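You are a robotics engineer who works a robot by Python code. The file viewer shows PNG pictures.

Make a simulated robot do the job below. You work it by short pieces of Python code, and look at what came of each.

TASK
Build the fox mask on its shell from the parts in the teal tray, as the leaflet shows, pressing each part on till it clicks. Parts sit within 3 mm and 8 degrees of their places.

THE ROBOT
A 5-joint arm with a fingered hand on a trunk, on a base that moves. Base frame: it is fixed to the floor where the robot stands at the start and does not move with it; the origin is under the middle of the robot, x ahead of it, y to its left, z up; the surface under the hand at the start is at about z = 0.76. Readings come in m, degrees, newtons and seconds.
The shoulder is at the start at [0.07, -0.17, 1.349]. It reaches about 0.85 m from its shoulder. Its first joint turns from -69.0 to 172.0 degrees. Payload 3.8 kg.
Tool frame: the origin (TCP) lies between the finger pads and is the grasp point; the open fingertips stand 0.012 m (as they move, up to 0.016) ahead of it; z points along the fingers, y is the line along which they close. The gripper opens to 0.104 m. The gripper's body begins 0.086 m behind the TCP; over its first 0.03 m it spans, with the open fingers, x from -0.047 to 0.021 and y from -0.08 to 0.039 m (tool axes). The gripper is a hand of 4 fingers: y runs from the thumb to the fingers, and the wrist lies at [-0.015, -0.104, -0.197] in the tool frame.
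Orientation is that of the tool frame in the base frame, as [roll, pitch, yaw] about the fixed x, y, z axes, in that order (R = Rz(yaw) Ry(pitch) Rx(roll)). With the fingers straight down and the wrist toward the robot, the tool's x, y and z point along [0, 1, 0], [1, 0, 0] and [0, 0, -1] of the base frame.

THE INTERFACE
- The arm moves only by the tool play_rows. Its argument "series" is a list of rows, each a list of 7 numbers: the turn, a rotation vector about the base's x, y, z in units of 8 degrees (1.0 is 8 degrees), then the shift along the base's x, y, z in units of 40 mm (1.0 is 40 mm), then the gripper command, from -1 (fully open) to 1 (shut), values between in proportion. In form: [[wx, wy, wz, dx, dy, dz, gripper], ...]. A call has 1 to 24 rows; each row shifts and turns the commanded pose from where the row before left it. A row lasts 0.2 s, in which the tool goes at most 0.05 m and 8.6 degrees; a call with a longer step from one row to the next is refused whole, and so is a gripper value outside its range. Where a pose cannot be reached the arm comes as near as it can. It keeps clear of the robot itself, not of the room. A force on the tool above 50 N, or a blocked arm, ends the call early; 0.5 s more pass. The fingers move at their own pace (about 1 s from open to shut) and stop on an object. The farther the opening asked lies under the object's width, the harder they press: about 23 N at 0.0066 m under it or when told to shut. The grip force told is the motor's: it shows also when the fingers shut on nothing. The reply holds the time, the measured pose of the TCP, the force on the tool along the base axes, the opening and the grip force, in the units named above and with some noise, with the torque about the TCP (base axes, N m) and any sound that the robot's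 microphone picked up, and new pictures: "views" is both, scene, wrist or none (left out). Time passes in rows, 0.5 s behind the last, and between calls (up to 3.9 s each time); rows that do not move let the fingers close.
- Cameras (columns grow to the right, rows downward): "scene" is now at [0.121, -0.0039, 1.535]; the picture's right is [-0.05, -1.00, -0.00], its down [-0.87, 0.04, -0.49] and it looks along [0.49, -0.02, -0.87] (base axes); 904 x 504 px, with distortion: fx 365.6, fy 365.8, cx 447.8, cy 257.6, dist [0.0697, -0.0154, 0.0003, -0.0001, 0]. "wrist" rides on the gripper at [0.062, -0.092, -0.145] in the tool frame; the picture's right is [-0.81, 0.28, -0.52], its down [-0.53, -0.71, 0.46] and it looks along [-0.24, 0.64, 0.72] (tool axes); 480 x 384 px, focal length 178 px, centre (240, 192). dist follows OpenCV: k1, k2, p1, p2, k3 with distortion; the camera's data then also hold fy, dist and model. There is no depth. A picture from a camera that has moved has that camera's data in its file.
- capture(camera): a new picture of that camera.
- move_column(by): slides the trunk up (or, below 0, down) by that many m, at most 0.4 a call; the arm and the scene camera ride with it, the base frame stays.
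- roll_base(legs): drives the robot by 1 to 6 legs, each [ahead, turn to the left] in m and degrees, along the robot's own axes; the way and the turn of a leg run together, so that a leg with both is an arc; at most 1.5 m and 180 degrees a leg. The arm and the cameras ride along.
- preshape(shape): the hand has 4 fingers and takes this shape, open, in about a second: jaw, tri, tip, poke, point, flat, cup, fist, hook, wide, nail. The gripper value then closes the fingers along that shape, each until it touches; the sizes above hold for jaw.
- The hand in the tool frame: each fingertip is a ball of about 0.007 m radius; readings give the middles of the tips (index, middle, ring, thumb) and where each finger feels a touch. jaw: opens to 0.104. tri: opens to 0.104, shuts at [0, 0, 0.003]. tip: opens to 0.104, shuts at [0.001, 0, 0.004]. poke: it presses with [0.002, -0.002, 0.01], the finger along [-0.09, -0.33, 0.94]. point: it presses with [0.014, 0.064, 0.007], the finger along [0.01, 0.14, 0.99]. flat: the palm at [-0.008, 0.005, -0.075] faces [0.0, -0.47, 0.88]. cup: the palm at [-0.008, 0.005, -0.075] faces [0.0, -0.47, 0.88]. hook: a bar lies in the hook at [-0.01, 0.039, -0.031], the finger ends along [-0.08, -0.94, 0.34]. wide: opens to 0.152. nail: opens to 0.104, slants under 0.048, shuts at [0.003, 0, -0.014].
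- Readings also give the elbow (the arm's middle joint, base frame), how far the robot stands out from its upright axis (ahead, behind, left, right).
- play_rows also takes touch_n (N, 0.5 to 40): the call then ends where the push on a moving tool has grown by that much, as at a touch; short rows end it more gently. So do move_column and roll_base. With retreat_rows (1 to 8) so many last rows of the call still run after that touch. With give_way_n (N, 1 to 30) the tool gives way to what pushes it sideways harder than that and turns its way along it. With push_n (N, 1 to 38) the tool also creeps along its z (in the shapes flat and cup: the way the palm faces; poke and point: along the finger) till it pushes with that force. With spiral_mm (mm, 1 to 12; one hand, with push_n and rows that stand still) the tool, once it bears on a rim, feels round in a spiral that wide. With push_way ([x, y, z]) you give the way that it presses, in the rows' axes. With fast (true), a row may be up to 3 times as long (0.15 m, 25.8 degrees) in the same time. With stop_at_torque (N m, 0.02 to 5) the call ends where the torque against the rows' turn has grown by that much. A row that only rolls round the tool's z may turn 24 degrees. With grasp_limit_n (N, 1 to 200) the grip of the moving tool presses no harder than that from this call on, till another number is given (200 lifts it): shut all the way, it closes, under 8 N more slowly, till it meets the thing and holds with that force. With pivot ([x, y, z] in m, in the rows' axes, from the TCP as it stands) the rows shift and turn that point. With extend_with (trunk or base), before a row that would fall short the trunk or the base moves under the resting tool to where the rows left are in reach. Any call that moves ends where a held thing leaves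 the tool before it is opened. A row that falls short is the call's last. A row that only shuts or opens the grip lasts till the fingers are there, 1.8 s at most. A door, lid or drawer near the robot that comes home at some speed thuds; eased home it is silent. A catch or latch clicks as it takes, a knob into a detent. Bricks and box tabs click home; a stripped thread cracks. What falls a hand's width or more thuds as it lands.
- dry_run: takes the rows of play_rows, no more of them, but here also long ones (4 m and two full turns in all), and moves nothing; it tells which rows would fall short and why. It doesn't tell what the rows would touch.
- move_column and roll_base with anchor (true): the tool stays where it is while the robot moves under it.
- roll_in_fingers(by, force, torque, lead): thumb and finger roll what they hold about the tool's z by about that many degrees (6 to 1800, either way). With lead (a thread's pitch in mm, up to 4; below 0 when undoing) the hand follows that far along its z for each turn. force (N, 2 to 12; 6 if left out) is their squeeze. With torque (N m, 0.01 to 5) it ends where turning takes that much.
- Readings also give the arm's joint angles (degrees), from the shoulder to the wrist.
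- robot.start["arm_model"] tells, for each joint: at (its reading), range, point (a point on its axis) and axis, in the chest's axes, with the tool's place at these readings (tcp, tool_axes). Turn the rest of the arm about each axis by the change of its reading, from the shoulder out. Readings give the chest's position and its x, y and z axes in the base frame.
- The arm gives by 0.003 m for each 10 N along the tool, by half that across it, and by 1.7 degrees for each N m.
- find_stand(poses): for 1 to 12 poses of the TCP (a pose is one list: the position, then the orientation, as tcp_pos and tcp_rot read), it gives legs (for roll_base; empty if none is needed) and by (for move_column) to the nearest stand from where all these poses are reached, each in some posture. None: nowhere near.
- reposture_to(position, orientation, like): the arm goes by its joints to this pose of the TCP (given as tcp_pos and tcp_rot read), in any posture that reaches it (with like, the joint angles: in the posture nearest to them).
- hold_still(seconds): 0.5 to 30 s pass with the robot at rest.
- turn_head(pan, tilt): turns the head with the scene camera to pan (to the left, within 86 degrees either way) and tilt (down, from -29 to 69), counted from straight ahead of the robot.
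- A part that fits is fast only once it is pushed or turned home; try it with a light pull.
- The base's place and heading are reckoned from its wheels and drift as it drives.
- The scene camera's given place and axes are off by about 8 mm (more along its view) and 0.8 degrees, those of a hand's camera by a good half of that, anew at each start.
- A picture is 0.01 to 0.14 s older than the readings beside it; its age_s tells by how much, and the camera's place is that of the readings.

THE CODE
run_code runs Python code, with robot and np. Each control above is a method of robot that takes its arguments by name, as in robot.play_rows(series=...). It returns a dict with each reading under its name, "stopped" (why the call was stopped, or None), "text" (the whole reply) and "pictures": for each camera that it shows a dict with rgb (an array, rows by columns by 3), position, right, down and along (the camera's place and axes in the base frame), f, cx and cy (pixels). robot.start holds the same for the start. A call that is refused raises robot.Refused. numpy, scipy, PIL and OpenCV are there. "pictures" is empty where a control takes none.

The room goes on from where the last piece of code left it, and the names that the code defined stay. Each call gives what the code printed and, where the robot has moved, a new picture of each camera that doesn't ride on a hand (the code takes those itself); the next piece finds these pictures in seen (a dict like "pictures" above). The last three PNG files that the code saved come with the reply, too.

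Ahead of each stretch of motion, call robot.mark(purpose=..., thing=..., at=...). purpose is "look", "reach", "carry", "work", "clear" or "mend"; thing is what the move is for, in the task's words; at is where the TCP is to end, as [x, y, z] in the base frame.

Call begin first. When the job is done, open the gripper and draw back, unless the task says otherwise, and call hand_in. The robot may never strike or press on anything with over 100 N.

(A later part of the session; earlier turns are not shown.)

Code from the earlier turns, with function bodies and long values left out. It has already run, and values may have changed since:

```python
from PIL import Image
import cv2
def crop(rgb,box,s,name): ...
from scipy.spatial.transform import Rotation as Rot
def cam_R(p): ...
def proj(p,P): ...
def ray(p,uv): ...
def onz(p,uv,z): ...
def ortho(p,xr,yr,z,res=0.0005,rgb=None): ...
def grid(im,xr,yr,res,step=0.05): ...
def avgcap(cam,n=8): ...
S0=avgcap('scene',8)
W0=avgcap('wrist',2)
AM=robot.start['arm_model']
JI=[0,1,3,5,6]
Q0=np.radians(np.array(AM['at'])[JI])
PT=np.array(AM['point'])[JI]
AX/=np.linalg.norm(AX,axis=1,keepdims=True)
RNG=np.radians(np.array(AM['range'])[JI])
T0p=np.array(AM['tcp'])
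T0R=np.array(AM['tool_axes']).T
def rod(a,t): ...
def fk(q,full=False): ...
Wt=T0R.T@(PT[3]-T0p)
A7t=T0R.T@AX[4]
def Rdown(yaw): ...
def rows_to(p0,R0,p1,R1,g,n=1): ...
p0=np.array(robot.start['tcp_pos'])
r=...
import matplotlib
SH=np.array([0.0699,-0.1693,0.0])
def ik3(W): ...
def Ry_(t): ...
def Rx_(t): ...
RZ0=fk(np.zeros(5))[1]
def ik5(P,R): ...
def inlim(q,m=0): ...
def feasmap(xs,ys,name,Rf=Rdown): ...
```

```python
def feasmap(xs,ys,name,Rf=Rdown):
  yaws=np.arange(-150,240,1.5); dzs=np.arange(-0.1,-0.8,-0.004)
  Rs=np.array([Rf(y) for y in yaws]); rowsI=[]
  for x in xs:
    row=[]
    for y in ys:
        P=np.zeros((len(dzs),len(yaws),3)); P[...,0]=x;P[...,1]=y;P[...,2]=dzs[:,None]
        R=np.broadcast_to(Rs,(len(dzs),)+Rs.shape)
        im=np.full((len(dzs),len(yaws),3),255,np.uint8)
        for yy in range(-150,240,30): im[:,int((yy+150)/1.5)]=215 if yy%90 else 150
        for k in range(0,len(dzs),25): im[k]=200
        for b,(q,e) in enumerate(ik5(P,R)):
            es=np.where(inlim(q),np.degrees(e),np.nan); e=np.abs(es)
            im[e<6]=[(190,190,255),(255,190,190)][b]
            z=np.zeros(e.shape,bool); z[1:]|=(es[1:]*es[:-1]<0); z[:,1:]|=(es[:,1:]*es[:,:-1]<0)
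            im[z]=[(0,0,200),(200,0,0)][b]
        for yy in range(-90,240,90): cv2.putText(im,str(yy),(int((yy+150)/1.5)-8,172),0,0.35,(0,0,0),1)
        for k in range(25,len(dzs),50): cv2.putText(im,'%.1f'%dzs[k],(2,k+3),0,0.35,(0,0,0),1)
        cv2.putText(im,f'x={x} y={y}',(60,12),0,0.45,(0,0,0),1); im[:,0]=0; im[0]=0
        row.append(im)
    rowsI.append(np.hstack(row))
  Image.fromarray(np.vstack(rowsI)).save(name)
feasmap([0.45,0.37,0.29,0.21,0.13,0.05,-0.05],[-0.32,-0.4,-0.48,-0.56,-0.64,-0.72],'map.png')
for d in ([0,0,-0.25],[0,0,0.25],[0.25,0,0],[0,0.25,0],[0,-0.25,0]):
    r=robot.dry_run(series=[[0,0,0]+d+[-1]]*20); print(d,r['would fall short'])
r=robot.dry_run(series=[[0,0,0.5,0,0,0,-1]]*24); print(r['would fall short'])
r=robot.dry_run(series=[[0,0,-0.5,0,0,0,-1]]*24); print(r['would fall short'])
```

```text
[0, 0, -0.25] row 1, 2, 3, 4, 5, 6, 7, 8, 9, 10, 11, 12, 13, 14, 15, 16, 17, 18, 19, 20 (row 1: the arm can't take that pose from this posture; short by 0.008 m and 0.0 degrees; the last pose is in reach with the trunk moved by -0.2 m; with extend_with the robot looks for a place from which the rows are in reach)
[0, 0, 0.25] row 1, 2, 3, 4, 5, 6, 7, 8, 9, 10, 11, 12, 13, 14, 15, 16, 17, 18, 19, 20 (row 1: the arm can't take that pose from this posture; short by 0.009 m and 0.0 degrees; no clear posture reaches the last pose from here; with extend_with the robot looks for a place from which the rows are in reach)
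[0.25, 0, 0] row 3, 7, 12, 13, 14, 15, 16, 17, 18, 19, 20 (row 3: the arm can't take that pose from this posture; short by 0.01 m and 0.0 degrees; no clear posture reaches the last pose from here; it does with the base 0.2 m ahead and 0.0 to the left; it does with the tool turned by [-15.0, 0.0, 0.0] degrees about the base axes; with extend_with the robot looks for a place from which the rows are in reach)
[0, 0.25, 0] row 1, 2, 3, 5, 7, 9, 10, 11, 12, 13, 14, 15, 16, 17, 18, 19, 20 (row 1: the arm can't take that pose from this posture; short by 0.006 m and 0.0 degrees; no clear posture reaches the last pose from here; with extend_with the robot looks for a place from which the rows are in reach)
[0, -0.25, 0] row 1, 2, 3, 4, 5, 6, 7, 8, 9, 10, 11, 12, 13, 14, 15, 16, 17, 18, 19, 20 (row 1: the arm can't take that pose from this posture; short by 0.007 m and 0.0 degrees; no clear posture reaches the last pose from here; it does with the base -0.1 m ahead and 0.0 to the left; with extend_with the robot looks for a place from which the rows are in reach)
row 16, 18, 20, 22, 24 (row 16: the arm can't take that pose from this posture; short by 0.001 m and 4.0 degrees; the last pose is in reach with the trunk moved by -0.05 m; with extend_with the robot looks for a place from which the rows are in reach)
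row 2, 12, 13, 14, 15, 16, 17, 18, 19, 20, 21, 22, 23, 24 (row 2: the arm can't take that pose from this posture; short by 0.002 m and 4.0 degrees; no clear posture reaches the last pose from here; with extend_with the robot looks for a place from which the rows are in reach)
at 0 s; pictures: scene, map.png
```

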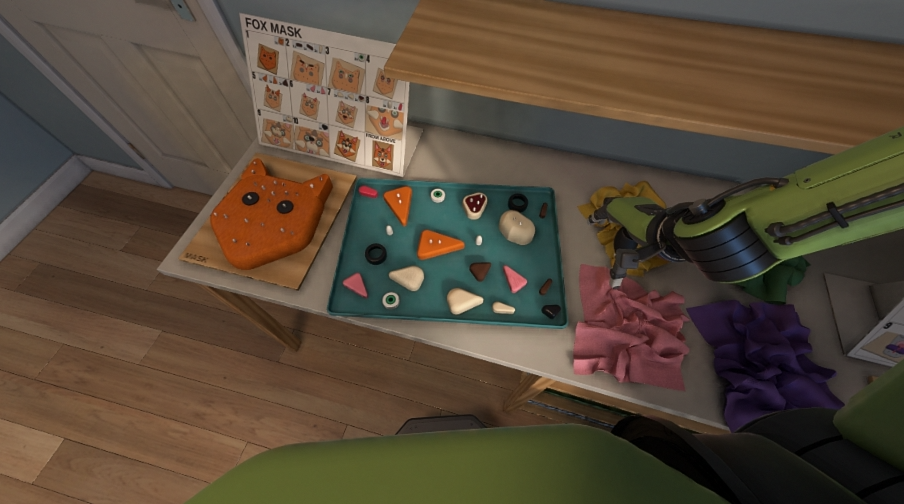

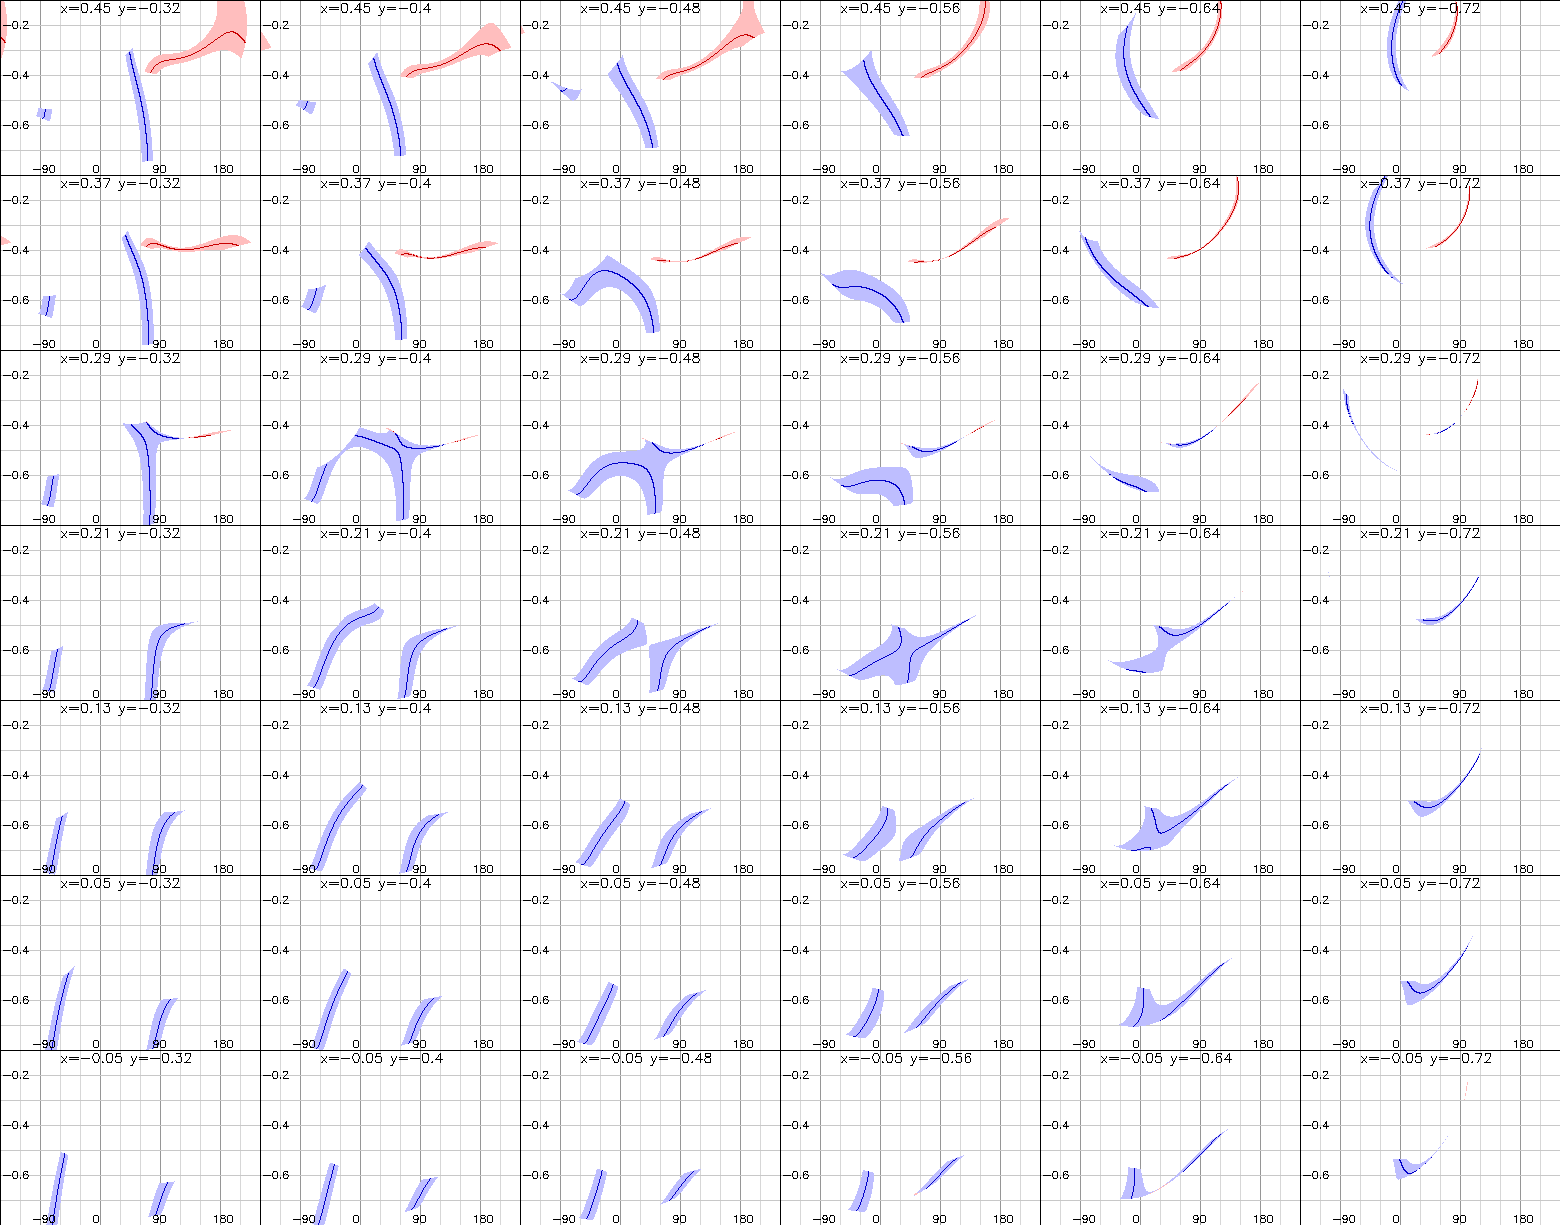

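```python
np.set_printoptions(precision=4,suppress=True,linewidth=160)
def tri(obs):
    A=np.zeros((3,3));b=np.zeros(3)
    for p,uv in obs:
        v=ray(p,uv)[0]; M=np.eye(3)-np.outer(v,v); A+=M; b+=M@np.array(p['position'])
    X=np.linalg.solve(A,b)
    return X,[float(np.linalg.norm(proj(p,X)-np.array(uv)).round(1)) for p,uv in obs]
print('table corner',onz(S0,[[158,272],[330,321],[560,380],[725,428],[425,126],[262,130]],0.76))
print('feet',onz(S0,[[296,349],[506,409],[85,160],[160,180],[0,230]],0.0))
print('base',onz(S0,[[405,420],[475,416],[395,432],[487,428]],0.2),onz(S0,[[405,420],[475,416]],0.3))
def plane(p,a,b):
    v=ray(p,[a,b]); n=np.cross(v[0],v[1]); n/=np.linalg.norm(n); return n,n@np.array(p['position'])
def line2(pl1,pl2,ys):
    return [np.linalg.solve(np.array([pl1[0],pl2[0],[0,1,0]]),[pl1[1],pl2[1],y]) for y in ys]
print('shelf low front',line2(plane(S0,(385,77),(830,153)),plane(W0,(256,0),(400,147)),[0.1,0,-0.3]))
print('eye',tri([(S0,(437.8,194)),(W0,(151,108))]))
print('nose',tri([(S0,(551,310)),(W0,(161,264))]))
print('ear peg',tri([(S0,(431,241)),(W0,(107,132))]))
print('leaf corner',tri([(S0,(403.5,176.5)),(W0,(136.5,80))]))
print('tray corner',tri([(S0,(565,326)),(W0,(160,290))]))
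crop(S0['rgb'],(380,340,700,450),4,'a.png')
crop(W0['rgb'],(0,0,260,300),4,'b.png')
```

```text
table corner [[ 0.5509  0.6423  0.76  ]
 [ 0.4091  0.2414  0.76  ]
 [ 0.2613 -0.2379  0.76  ]
 [ 0.1672 -0.5233  0.76  ]
 [ 1.0138  0.0215  0.76  ]
 [ 1.0125  0.4996  0.76  ]]
feet [[ 0.5775  0.6075  0.    ]
 [ 0.3013 -0.2377  0.    ]
 [ 1.6746  1.8595  0.    ]
 [ 1.5232  1.44    0.    ]
 [ 1.2354  2.0533  0.    ]]
base [[ 0.2608  0.1316  0.2   ]
 [ 0.2611 -0.1013  0.2   ]
 [ 0.2274  0.1636  0.2   ]
 [ 0.224  -0.1374  0.2   ]] [[ 0.2503  0.1215  0.3   ]
 [ 0.2506 -0.094   0.3   ]]
shelf low front [array([0.7617, 0.1   , 1.098 ]), array([0.7212, 0.    , 1.1027]), array([ 0.5999, -0.3   ,  1.1169])]
eye (array([ 0.7494, -0.0068,  0.7611]), [0.9, 0.8])
nose (array([ 0.3981, -0.2477,  0.7766]), [3.6, 4.1])
ear peg (array([0.6117, 0.0155, 0.7422]), [1.6, 1.8])
leaf corner (array([0.8202, 0.0858, 0.756 ]), [0.6, 0.6])
tray corner (array([ 0.3574, -0.2658,  0.7927]), [3.5, 4.3])
at 0 s; pictures: a.png, b.png
```

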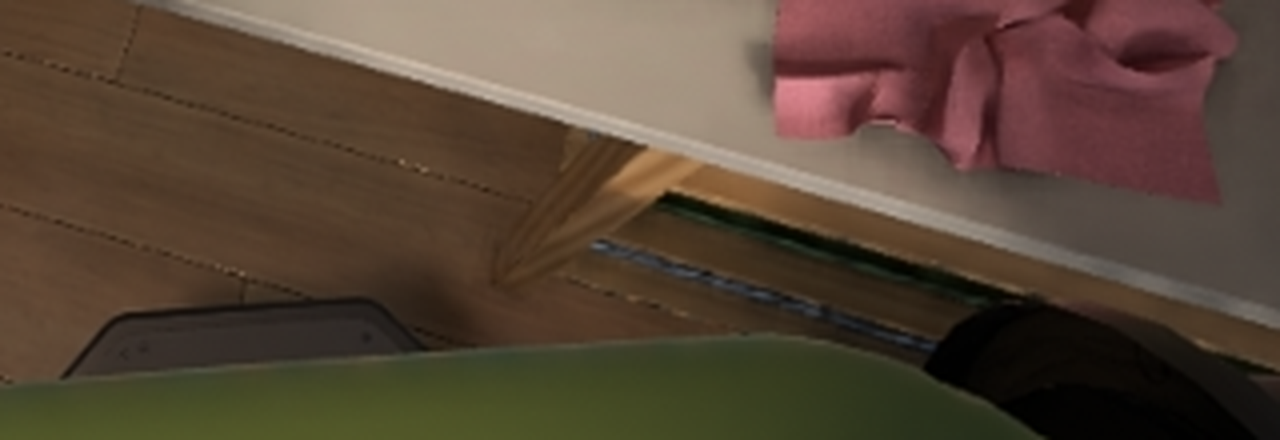

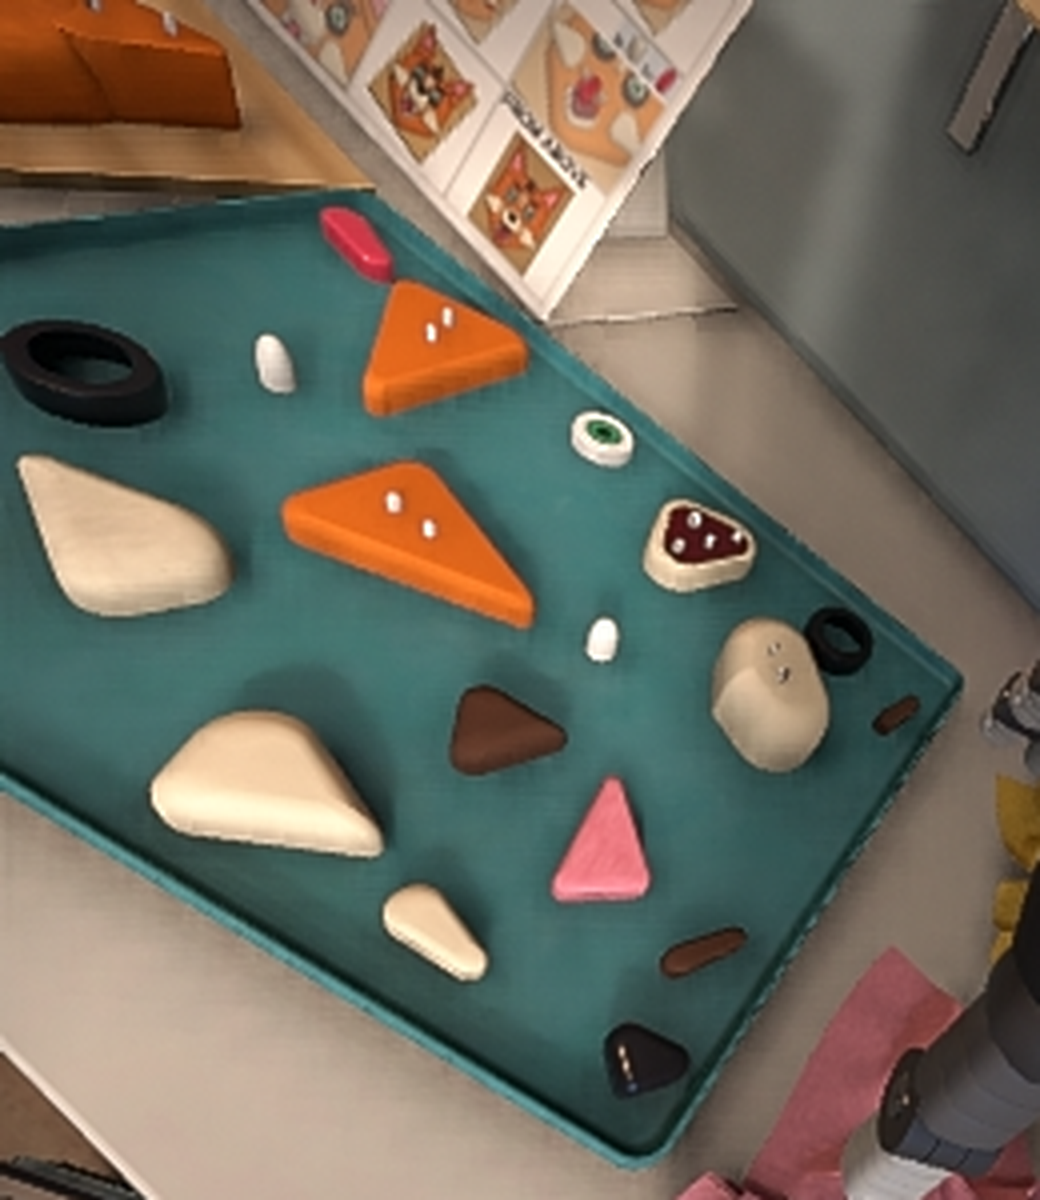

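```python
from scipy.optimize import least_squares
def resid6(P,R,q0,wr=0.1):
    def f(q):
        p,Rr=fk(q); return np.r_[p-P,wr*Rot.from_matrix(Rr@R.T).as_rotvec()]
    s=least_squares(f,q0); return s.x,np.linalg.norm(s.fun[:3])*1000,np.degrees(np.linalg.norm(s.fun[3:])/wr)
for ax_ in range(6):
  for sg in (1,-1):
    ok=0;txt=''
    for m in [0.5,1,1.5,2,3,4,6,8,12,20,30]:
        row=np.zeros(7); row[6]=-1; row[ax_]=sg*m/(8 if ax_<3 else 40)
        r=robot.dry_run(series=[list(row)])
        if r['would fall short'] and 'row' in str(r['would fall short']): txt=str(r['would fall short'])[50:110]; break
        ok=m
    d=np.zeros(6); d[ax_]=sg*ok
    P=T0p+d[3:]/1000; R=Rot.from_rotvec(d[:3],degrees=True).as_matrix()@T0R
    print(ax_,sg,'ok to',ok,'res',np.degrees(ik5(P,R)[1][1]).round(2),np.round(resid6(P,R,Q0)[1:],2),txt)
print(r['would fall short'])
print(robot.find_stand(poses=[[0.67,0.39,0.85,180,0,90]])['text'])
```

```text
Traceback (most recent call last):
  File "code8", line 13, in <module>
    if r['would fall short'] and 'row' in str(r['would fall short']): txt=str(r['would fall short'])[50:110]; break
       ~^^^^^^^^^^^^^^^^^^^^
KeyError: 'would fall short'
at 0 s; pictures: scene
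```

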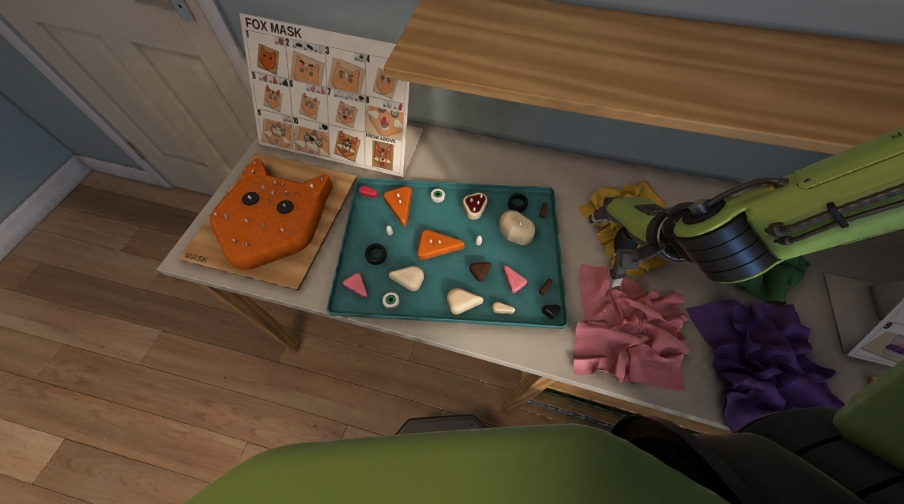

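```python
print(r['text'])
for ax_ in range(6):
  for sg in (1,-1):
    ok=0;txt=''
    for m in [0.5,1,1.5,2,3,4,6,8,12,20,30]:
        row=np.zeros(7); row[6]=-1; row[ax_]=sg*m/(8 if ax_<3 else 40)
        r=robot.dry_run(series=[list(row)])
        if 'would fall short' in r: txt=str(r['would fall short'])[50:110]; break
        ok=m
    d=np.zeros(6); d[ax_]=sg*ok
    P=T0p+d[3:]/1000; R=Rot.from_rotvec(d[:3],degrees=True).as_matrix()@T0R
    print(ax_,sg,'ok to',ok,'res',np.degrees(ik5(P,R)[1][1]).round(2),np.round(resid6(P,R,Q0)[1:],2),txt)
print(robot.find_stand(poses=[[0.67,0.39,0.85,180,0,90]])['text'])
```

```text
every row is in reach
fingertips at the last pose, as now bent (base frame): [[0.463, -0.275, 1.008], [0.464, -0.292, 1.007], [0.464, -0.309, 1.011], [0.346, -0.281, 1.009]]
0 1 ok to 12 res -1.33 [1.29 0.63] is posture; short by 0.002 m and 10.0 degrees; no clear post
0 -1 ok to 6 res -1.45 [0.51 1.15] is posture; short by 0.002 m and 4.0 degrees; no clear postu
1 1 ok to 3 res -2.97 [1.87 2.49] is posture; short by 0.001 m and 4.0 degrees; no clear postu
1 -1 ok to 3 res 3.3 [1.84 2.51] is posture; short by 0.001 m and 4.0 degrees; no clear postu
2 1 ok to 30 res -1.35 [2.06 0.5 ] 
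2 -1 ok to 4 res -0.82 [0.38 0.64] is posture; short by 0.001 m and 3.0 degrees; no clear postu
3 1 ok to 30 res 0.95 [0.46 0.86] 
3 -1 ok to 20 res -1.07 [0.63 0.71] is posture; short by 0.011 m and 0.0 degrees; no clear postu
4 1 ok to 8 res 0.9 [0.49 0.76] is posture; short by 0.008 m and 0.0 degrees; no clear postu
4 -1 ok to 6 res -0.84 [0.51 0.63] is posture; short by 0.005 m and 0.0 degrees; no clear postu
5 1 ok to 4 res -0.92 [0.54 0.71] is posture; short by 0.005 m and 0.0 degrees; no clear postu
5 -1 ok to 4 res 0.84 [0.49 0.7 ] is posture; short by 0.005 m and 0.0 degrees; no clear postu
legs: [[0.0, -90.0], [-0.15, 0.0], [0.0, 150.0]]
by: -0.1
at 0 s; pictures: scene
```

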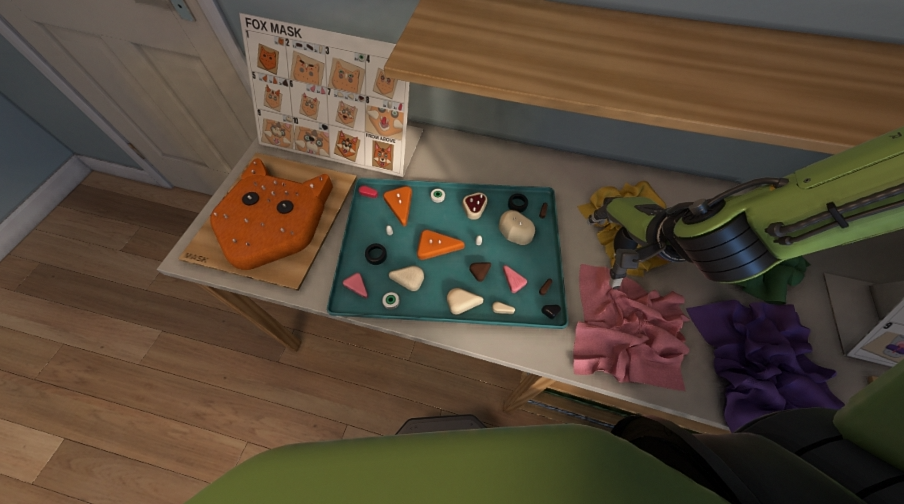

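```python
def ortho2(p,c,ang,half,z,res,rgb=None):
    # picture up = heading ang (deg), centred at c
    a=np.radians(ang); eu=np.array([np.cos(a),np.sin(a)]); ev=np.array([-np.sin(a),np.cos(a)])
    us=np.arange(half[0],-half[0],-res); vs=np.arange(half[1],-half[1],-res)
    U,V=np.meshgrid(us,vs,indexing='ij'); XY=np.array(c)[:2]+U[...,None]*eu+V[...,None]*ev
    uv=proj(p,np.concatenate([XY,np.full(U.shape+(1,),z)],-1)).astype(np.float32)
    return cv2.remap(p['rgb'] if rgb is None else rgb,uv[...,0],uv[...,1],cv2.INTER_CUBIC)
im=ortho2(S0,(0.67,0.39),-16,(0.2,0.2),0.81,0.0005)
Image.fromarray(grid(im,(-.2,.2),(-.2,.2),0.0005,0.02)).save('a.png')
im=ortho2(S0,(0.59,-0.03),0,(0.24,0.3),0.775,0.0005)
Image.fromarray(grid(im,(0.35,0.83),(-.33,.27),0.0005,0.05)).save('b.png')
```

```text
at 0 s; pictures: a.png, b.png
```

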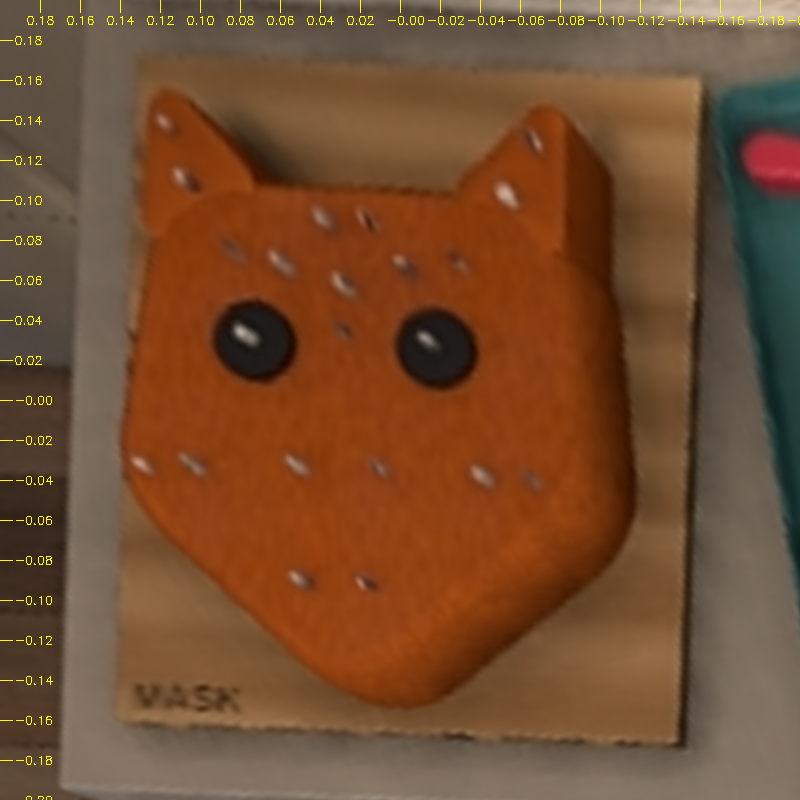

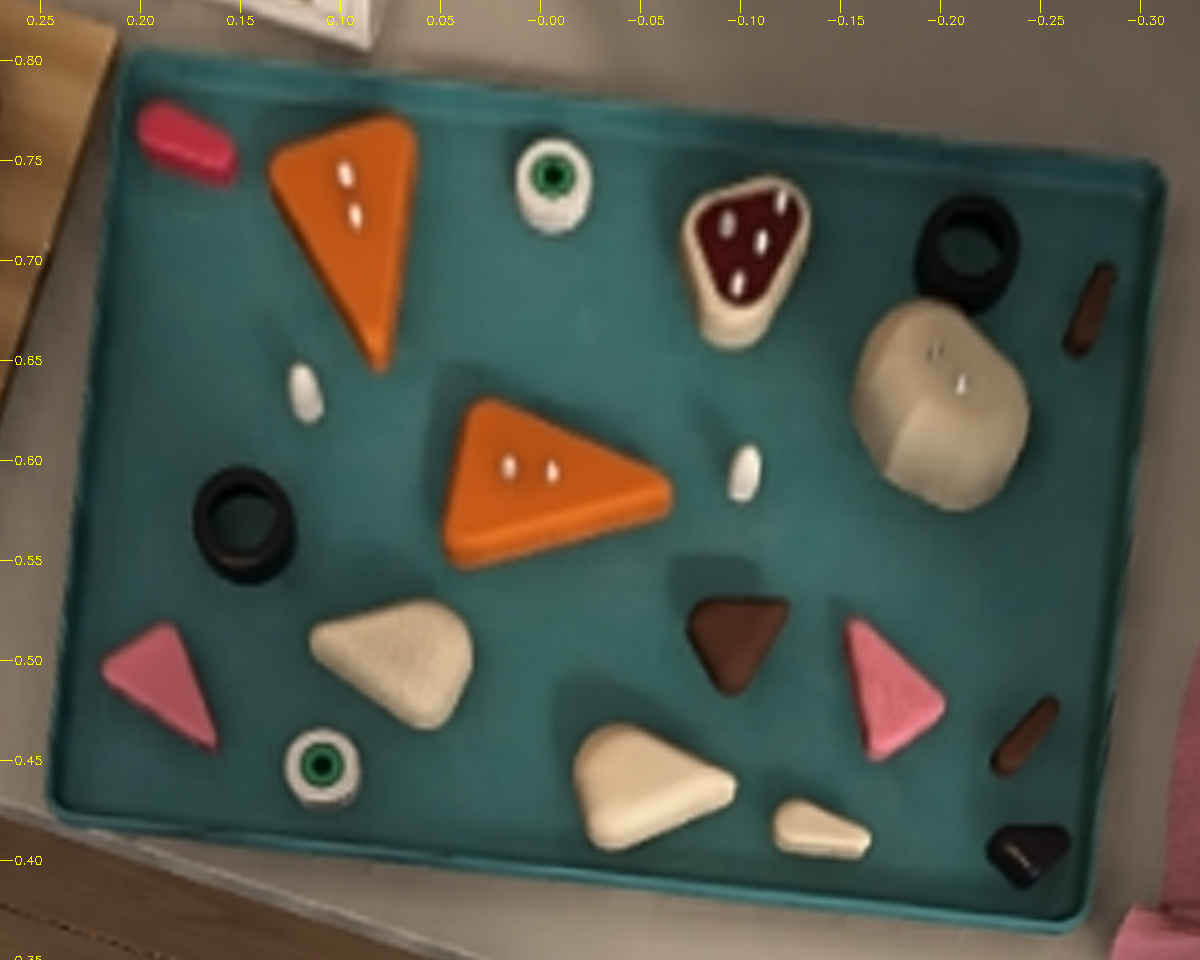

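```python
import colorsys
def isomap(dz,Rf=Rdown,res=0.002):
    xs=np.arange(0.8,-0.2,-res); ys=np.arange(0.1,-0.9,-res)
    X,Y=np.meshgrid(xs,ys,indexing='ij'); P=np.stack([X,Y,np.full_like(X,dz)],-1)
    im=np.full(X.shape+(3,),255,np.uint8)
    for k in range(0,len(xs),50): im[k]=220; im[:,k]=220; cv2.putText(im,'%.1f'%xs[k],(2,k+4),0,0.35,(0,0,0),1); cv2.putText(im,'%.1f'%ys[k],(k-10,495),0,0.35,(0,0,0),1)
    for yaw in range(-90,151,15):
        R=np.broadcast_to(Rf(yaw),X.shape+(3,3))
        q,e=ik5(P,R)[0]; e2=ik5(P+[0,0,0.005],R)[0][1]
        es=np.where(inlim(q,6),np.degrees(e),np.nan); g=np.abs(np.degrees(e2-e))*2
        z=np.zeros(e.shape,bool); z[1:]|=(es[1:]*es[:-1]<0); z[:,1:]|=(es[:,1:]*es[:,:-1]<0)
        col=tuple(int(200*c) for c in colorsys.hsv_to_rgb((yaw+90)/270,1,1))
        thick=cv2.dilate((z&(g<1.0)).astype(np.uint8),np.ones((3,3)))>0
        im[z|thick]=col
        ii,jj=np.nonzero(z)
        if len(ii):
            for k in (0,len(ii)-1): cv2.putText(im,str(yaw),(int(jj[k]),int(ii[k])),0,0.4,col,1)
    cv2.putText(im,f'dz={dz}',(200,14),0,0.5,(0,0,0),1)
    return im
Image.fromarray(np.vstack([np.hstack([isomap(d) for d in dd]) for dd in ([-0.42,-0.48,-0.53],[-0.58,-0.63,-0.68])])).save('map.png')
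```

```text
at 0 s; pictures: map.png
```

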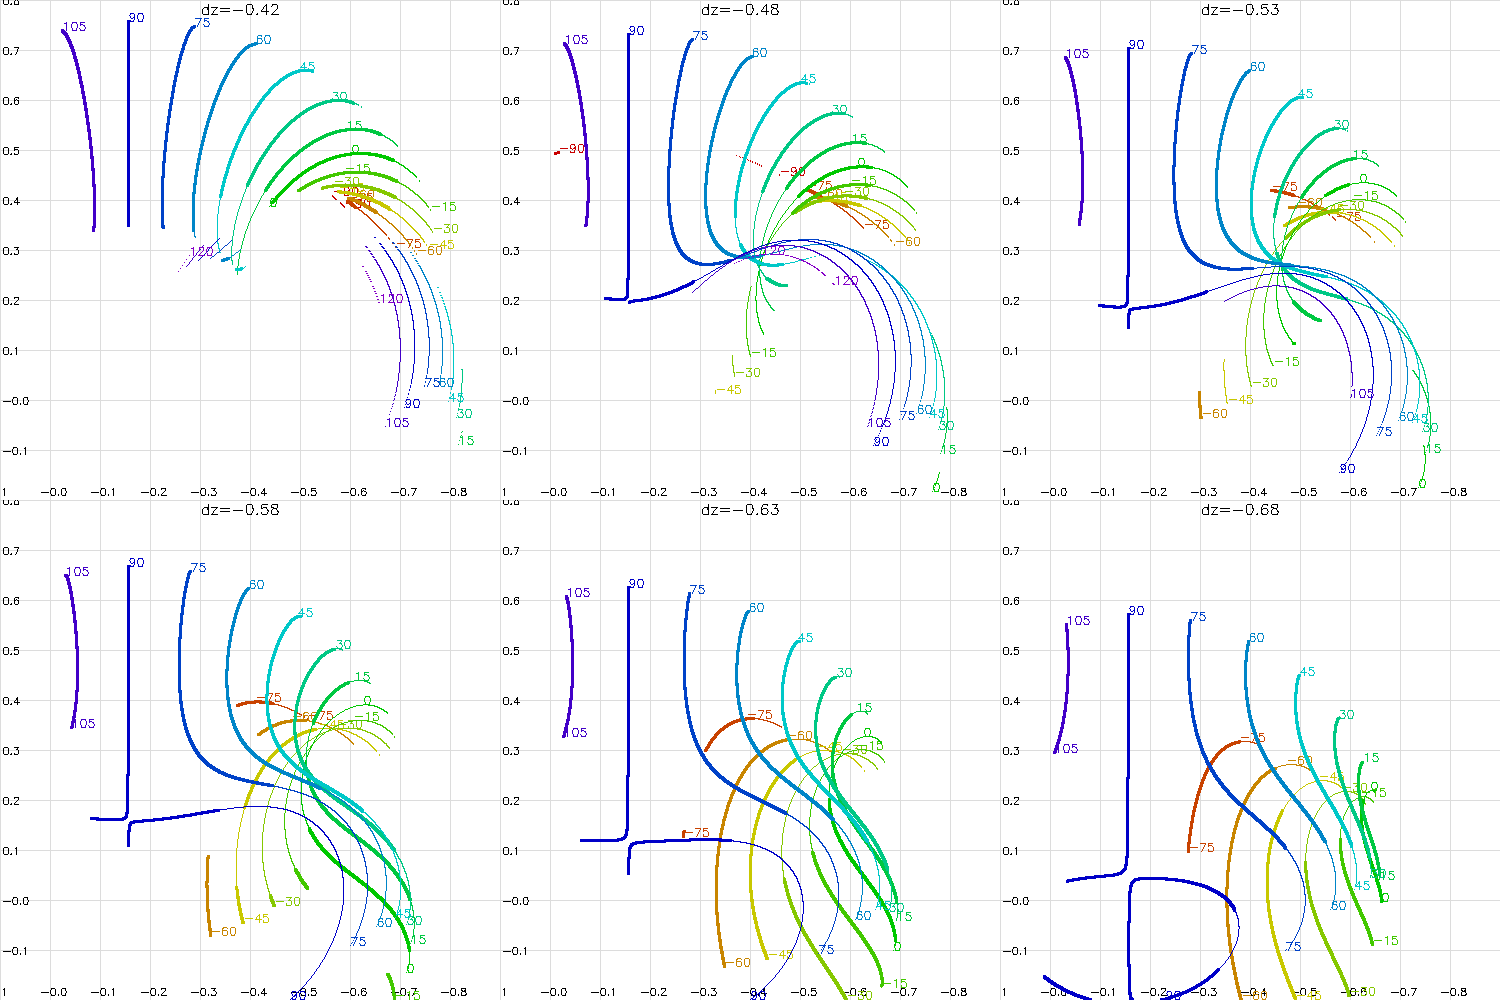

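```python
import pickle,os,time
LOG=[]; PICS=[]
def rec(r,tag=''):
    d={k:v for k,v in r.items() if k!='pictures'}; d['tag']=tag; LOG.append(d); global LAST
    if 'tcp_pos' in r: LAST=d
    return r
def brief(r):
    ks=['tcp_pos','tcp_rot','ft_force','finger_gap','gripper_force','joint angles','robot x, y, heading','chest position']
    print(' | '.join(f"{k.split()[0]} {r[k]}" for k in ks if k in r), '| STOP '+str(r['stopped']) if r.get('stopped') else '')
    known=set(robot.start.keys())
    for k in r:
        if k not in known and k!='tag': print('   ',k,':',r[k])
def snap(cam,tag,n=4):
    rs=[robot.capture(camera=cam) for i in range(n)]; ps=[r['pictures'][cam] for r in rs]
    q=dict(ps[-1]); f=np.mean([a['rgb'].astype(np.float32) for a in ps],0); q['rgb']=np.clip(f+.5,0,255).astype(np.uint8)
    for k in ['position','right','down','along']: q[k]=np.mean([np.array(a[k]) for a in ps],0)
    q['cam']=cam; q['tag']=tag; q['state']=dict(LAST); q['id']=len(PICS); q['stand']=STAND; q['raw']={k:v for k,v in rs[-1].items() if k!='pictures'}
    PICS.append(q); pickle.dump(q,open('pic%03d.pkl'%q['id'],'wb')); return q
def show(p,name,s=2): Image.fromarray(p['rgb']).resize((int(p['rgb'].shape[1]*s),int(p['rgb'].shape[0]*s)),Image.LANCZOS).save(name)
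rec(robot.start,'start'); STAND=0
a=snap('scene','start',8); b=snap('wrist','start',8); print(b['raw'])
robot.mark(purpose='look',thing='shell and leaflet',at=[0.46,0.51,1.01])
r=rec(robot.roll_base(legs=[[0,36]])); brief(r); STAND+=1
a=snap('scene','t36'); b=snap('wrist','t36'); show(b,'a.png')
r=rec(robot.roll_base(legs=[[0,36]])); brief(r); STAND+=1
a=snap('scene','t72'); b=snap('wrist','t72'); show(b,'b.png')
print(r['text'])
```

```text
{'stopped': None, 'text': 'taken', 'taken': ''}
tcp_pos [0.4929, 0.0182, 1.0108] | tcp_rot [-180.0, 0.0, 126.7] | ft_force [0.4, 0.9, -0.1] | finger_gap 0.1037 | gripper_force 0.1 | joint [-53.0, 128.2, 0.0, 134.7, 0.0, -44.7, 128.2] | robot [-0.0016, 0.0006, 36.9] | chest [-0.0002, -0.0005, 1.3499] 
tcp_pos [0.3909, 0.2997, 1.011] | tcp_rot [-179.9, 0.0, 162.4] | ft_force [-0.1, 0.4, 0.1] | finger_gap 0.1037 | gripper_force 0.1 | joint [-53.1, 128.4, 0.0, 134.7, 0.0, -44.7, 128.5] | robot [0.003, 0.0063, 72.4] | chest [0.0003, -0.0014, 1.3491] 
time_s: 4.5
tcp_pos: [0.3909, 0.2997, 1.011]
tcp_rot: [-179.9, 0.0, 162.4]
ft_force: [-0.1, 0.4, 0.1]
torque: [-0.02, 0.0, 0.03]
finger_gap: 0.1037
gripper_force: 0.1
shape: jaw
fingertips: [[0.0057, 0.0578, 0.0034], [-0.011, 0.059, 0.0039], [-0.0277, 0.0596, 0.0], [0.0008, -0.0587, 0.0021]]
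joint angles: [-53.1, 128.4, 0.0, 134.7, 0.0, -44.7, 128.5]
elbow: [0.4953, 0.113, 1.4533]
trunk travel left (down, up): [-0.802, 0.138]
robot x, y, heading: [0.003, 0.0063, 72.4]
stands out: [0.481, 0.272, 0.309, 0.517]
chest position: [0.0003, -0.0014, 1.3491]
chest axes: [[0.304, 0.9527, 0.0003], [-0.9527, 0.304, 0.0006], [0.0005, -0.0005, 1.0]]
head pan, tilt: [-2.8, 60.7]
at 4 s; pictures: scene, a.png, b.png
```

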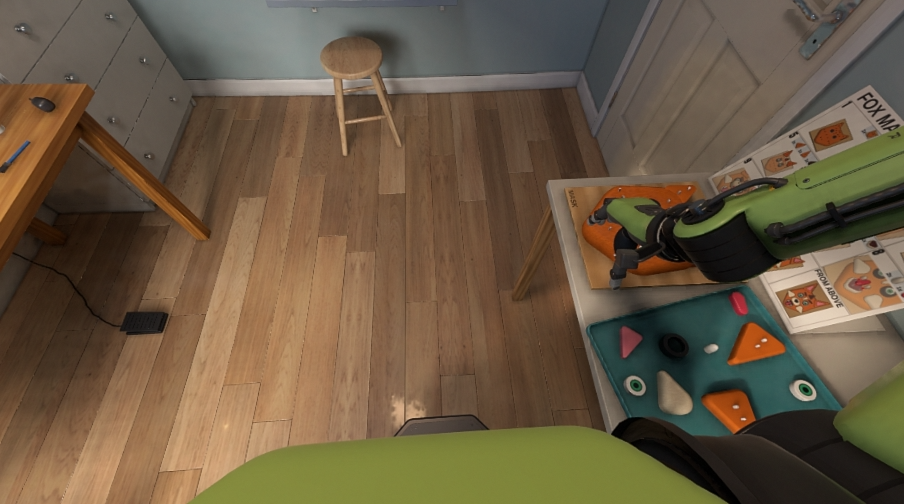

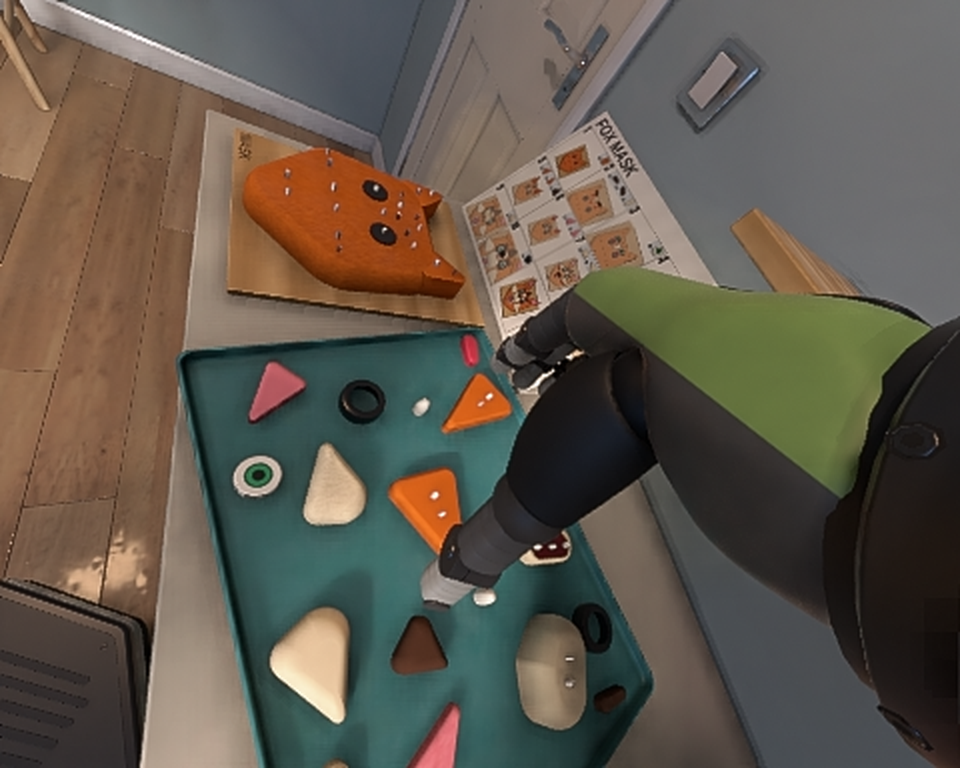

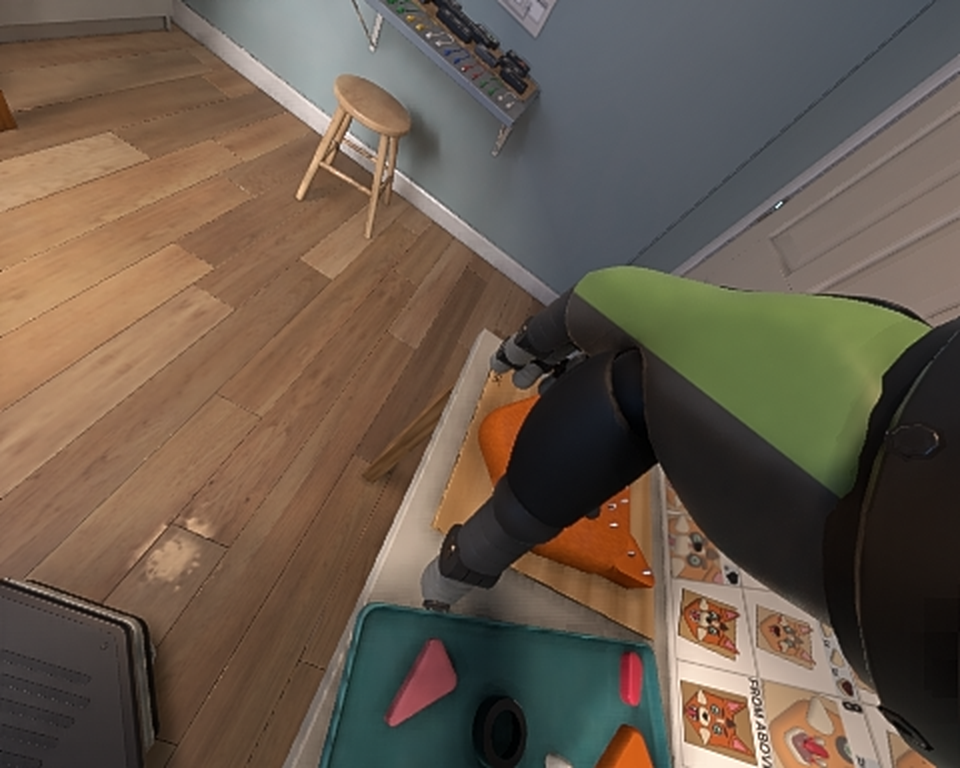

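```python
print([(p['id'],p['cam'],p['tag']) for p in PICS])
crop(PICS[4]['rgb'],(690,70,904,350),4,'a.png')
show(PICS[2],'b.png',1.5)
crop(PICS[3]['rgb'],(100,40,380,190),5,'c.png')
for p in PICS[::2]: print(p['position'],p['along'],p['state']['chest position'])
```

```text
[(0, 'scene', 'start'), (1, 'wrist', 'start'), (2, 'scene', 't36'), (3, 'wrist', 't36'), (4, 'scene', 't72'), (5, 'wrist', 't72')]
[ 0.121  -0.0039  1.535 ] [ 0.4893 -0.0237 -0.8718] [-0.0002, -0.0, 1.3499]
[0.0991 0.0688 1.535 ] [ 0.406   0.2746 -0.8716] [-0.0002, -0.0005, 1.3499]
[0.0408 0.1134 1.535 ] [ 0.1711  0.4593 -0.8716] [0.0003, -0.0014, 1.3491]
at 4 s; pictures: a.png, b.png, c.png
```

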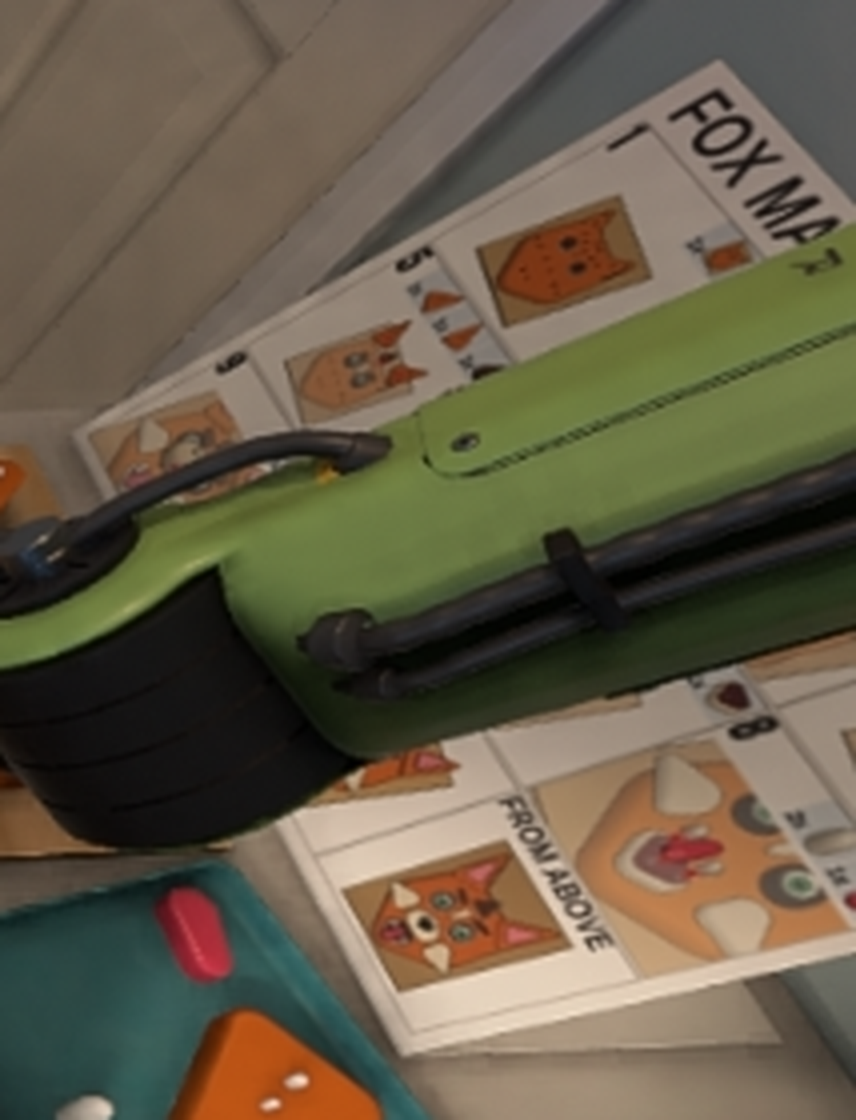

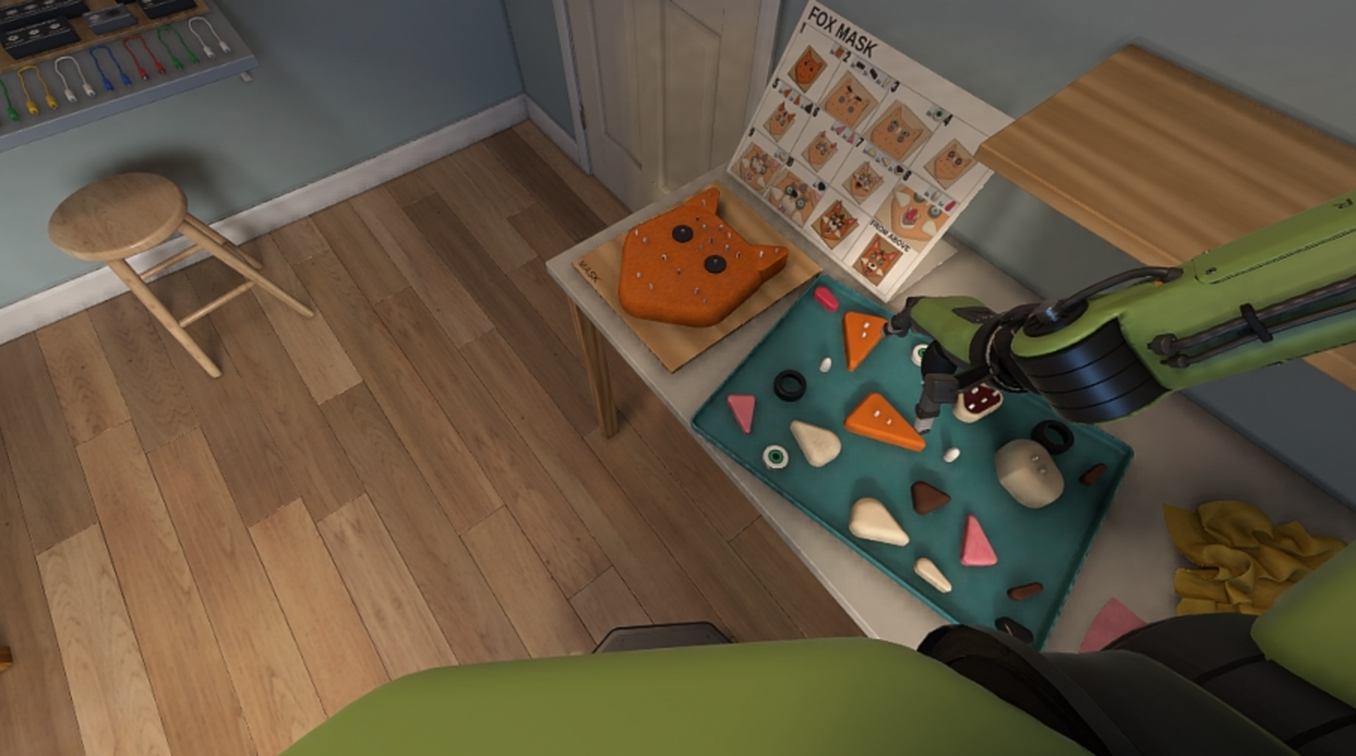

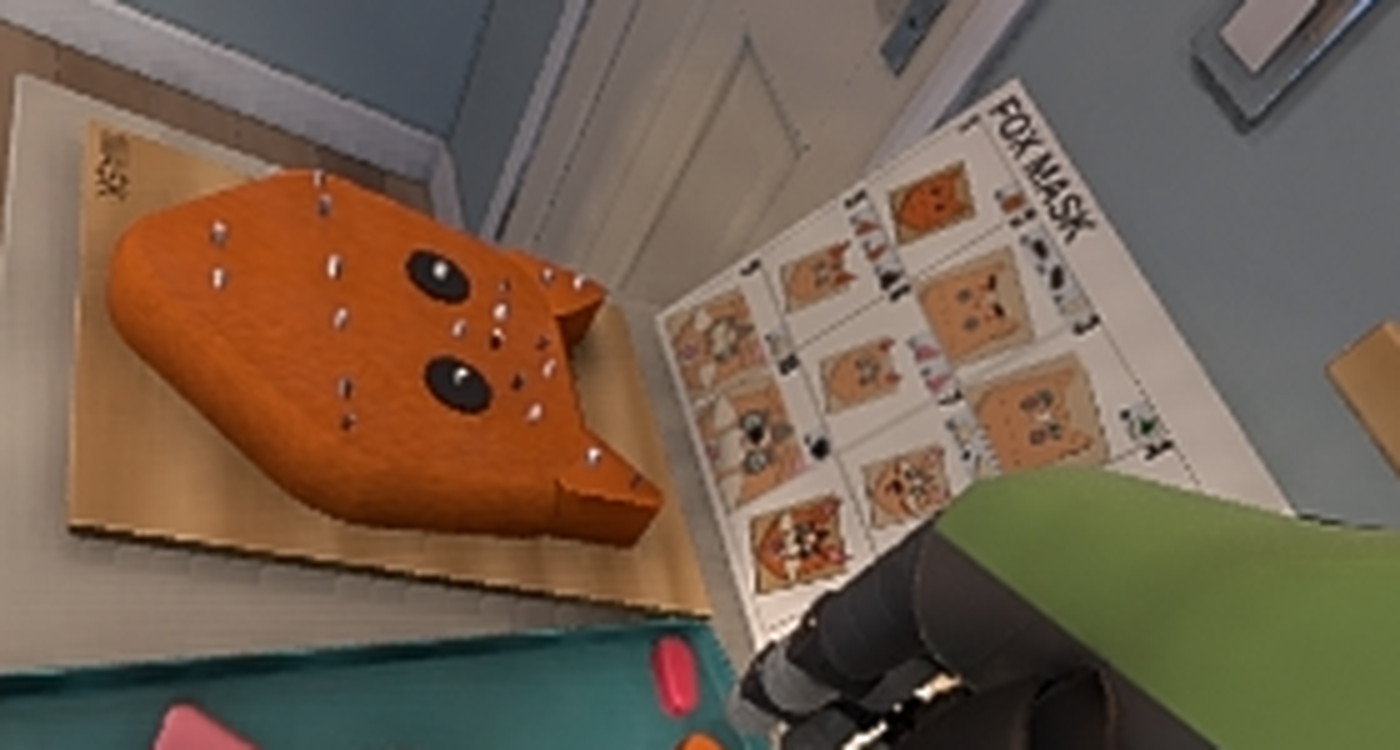

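```python
P=PICS
TL=tri([(P[0],(239.2,12.6)),(P[3],(100+1016/5-.4,40+79/5-.4)),(P[4],(690+720/4-.4,70+60/4-.4))]);print('TL',TL)
BL=tri([(P[0],(259.3,143.6)),(P[3],(100+655/5-.4,40+317/5-.4)),(P[4],(690+72/4-.4,70+431/4-.4))]);print('BL',BL)
BR=tri([(P[0],(403.2,176.3)),(P[1],(136,80)),(P[4],(690+402/4-.4,70+1055/4-.4))]);print('BR',BR)
print('shelf corner',tri([(P[0],(384.5,66)),(P[2],(976/1.5,147/1.5)),(P[3],(100+1328/5,40+368/5))]))
print('eyeL',tri([(P[0],(170+483/6,140+352/6)),(P[3],(100+438/5,40+276/5))]))
print('eyeR',tri([(P[0],(170+691/6,140+402/6)),(P[3],(100+457/5,40+385/5))]))
print('board',tri([(P[0],(170+768/6,140+895/6)),(P[3],(100+70/5,40+524/5))]),tri([(P[0],(170+55/6,140+712/6)),(P[3],(100+89/5,40+120/5))]))
print(np.linalg.norm(TL[0]-BL[0]),np.linalg.norm(BR[0]-BL[0]))
```

```text
TL (array([1.1011, 0.4566, 1.0221]), [3.7, 2.1, 12.0])
BL (array([0.9724, 0.518 , 0.737 ]), [3.7, 1.0, 5.6])
BR (array([0.8301, 0.0948, 0.7406]), [3.2, 1.3, 7.2])
shelf corner (array([0.7695, 0.0848, 1.1039]), [3.4, 6.7, 2.4])
eyeL (array([0.7085, 0.4477, 0.8133]), [1.8, 1.5])
eyeR (array([0.6811, 0.3626, 0.8113]), [2.0, 1.7])
board (array([0.4742, 0.3092, 0.7826]), [2.4, 2.4]) (array([0.5686, 0.5911, 0.7758]), [2.4, 1.9])
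0.31881253842919627 0.4464792022832295
at 4 s; pictures: none, as the robot has not moved
```

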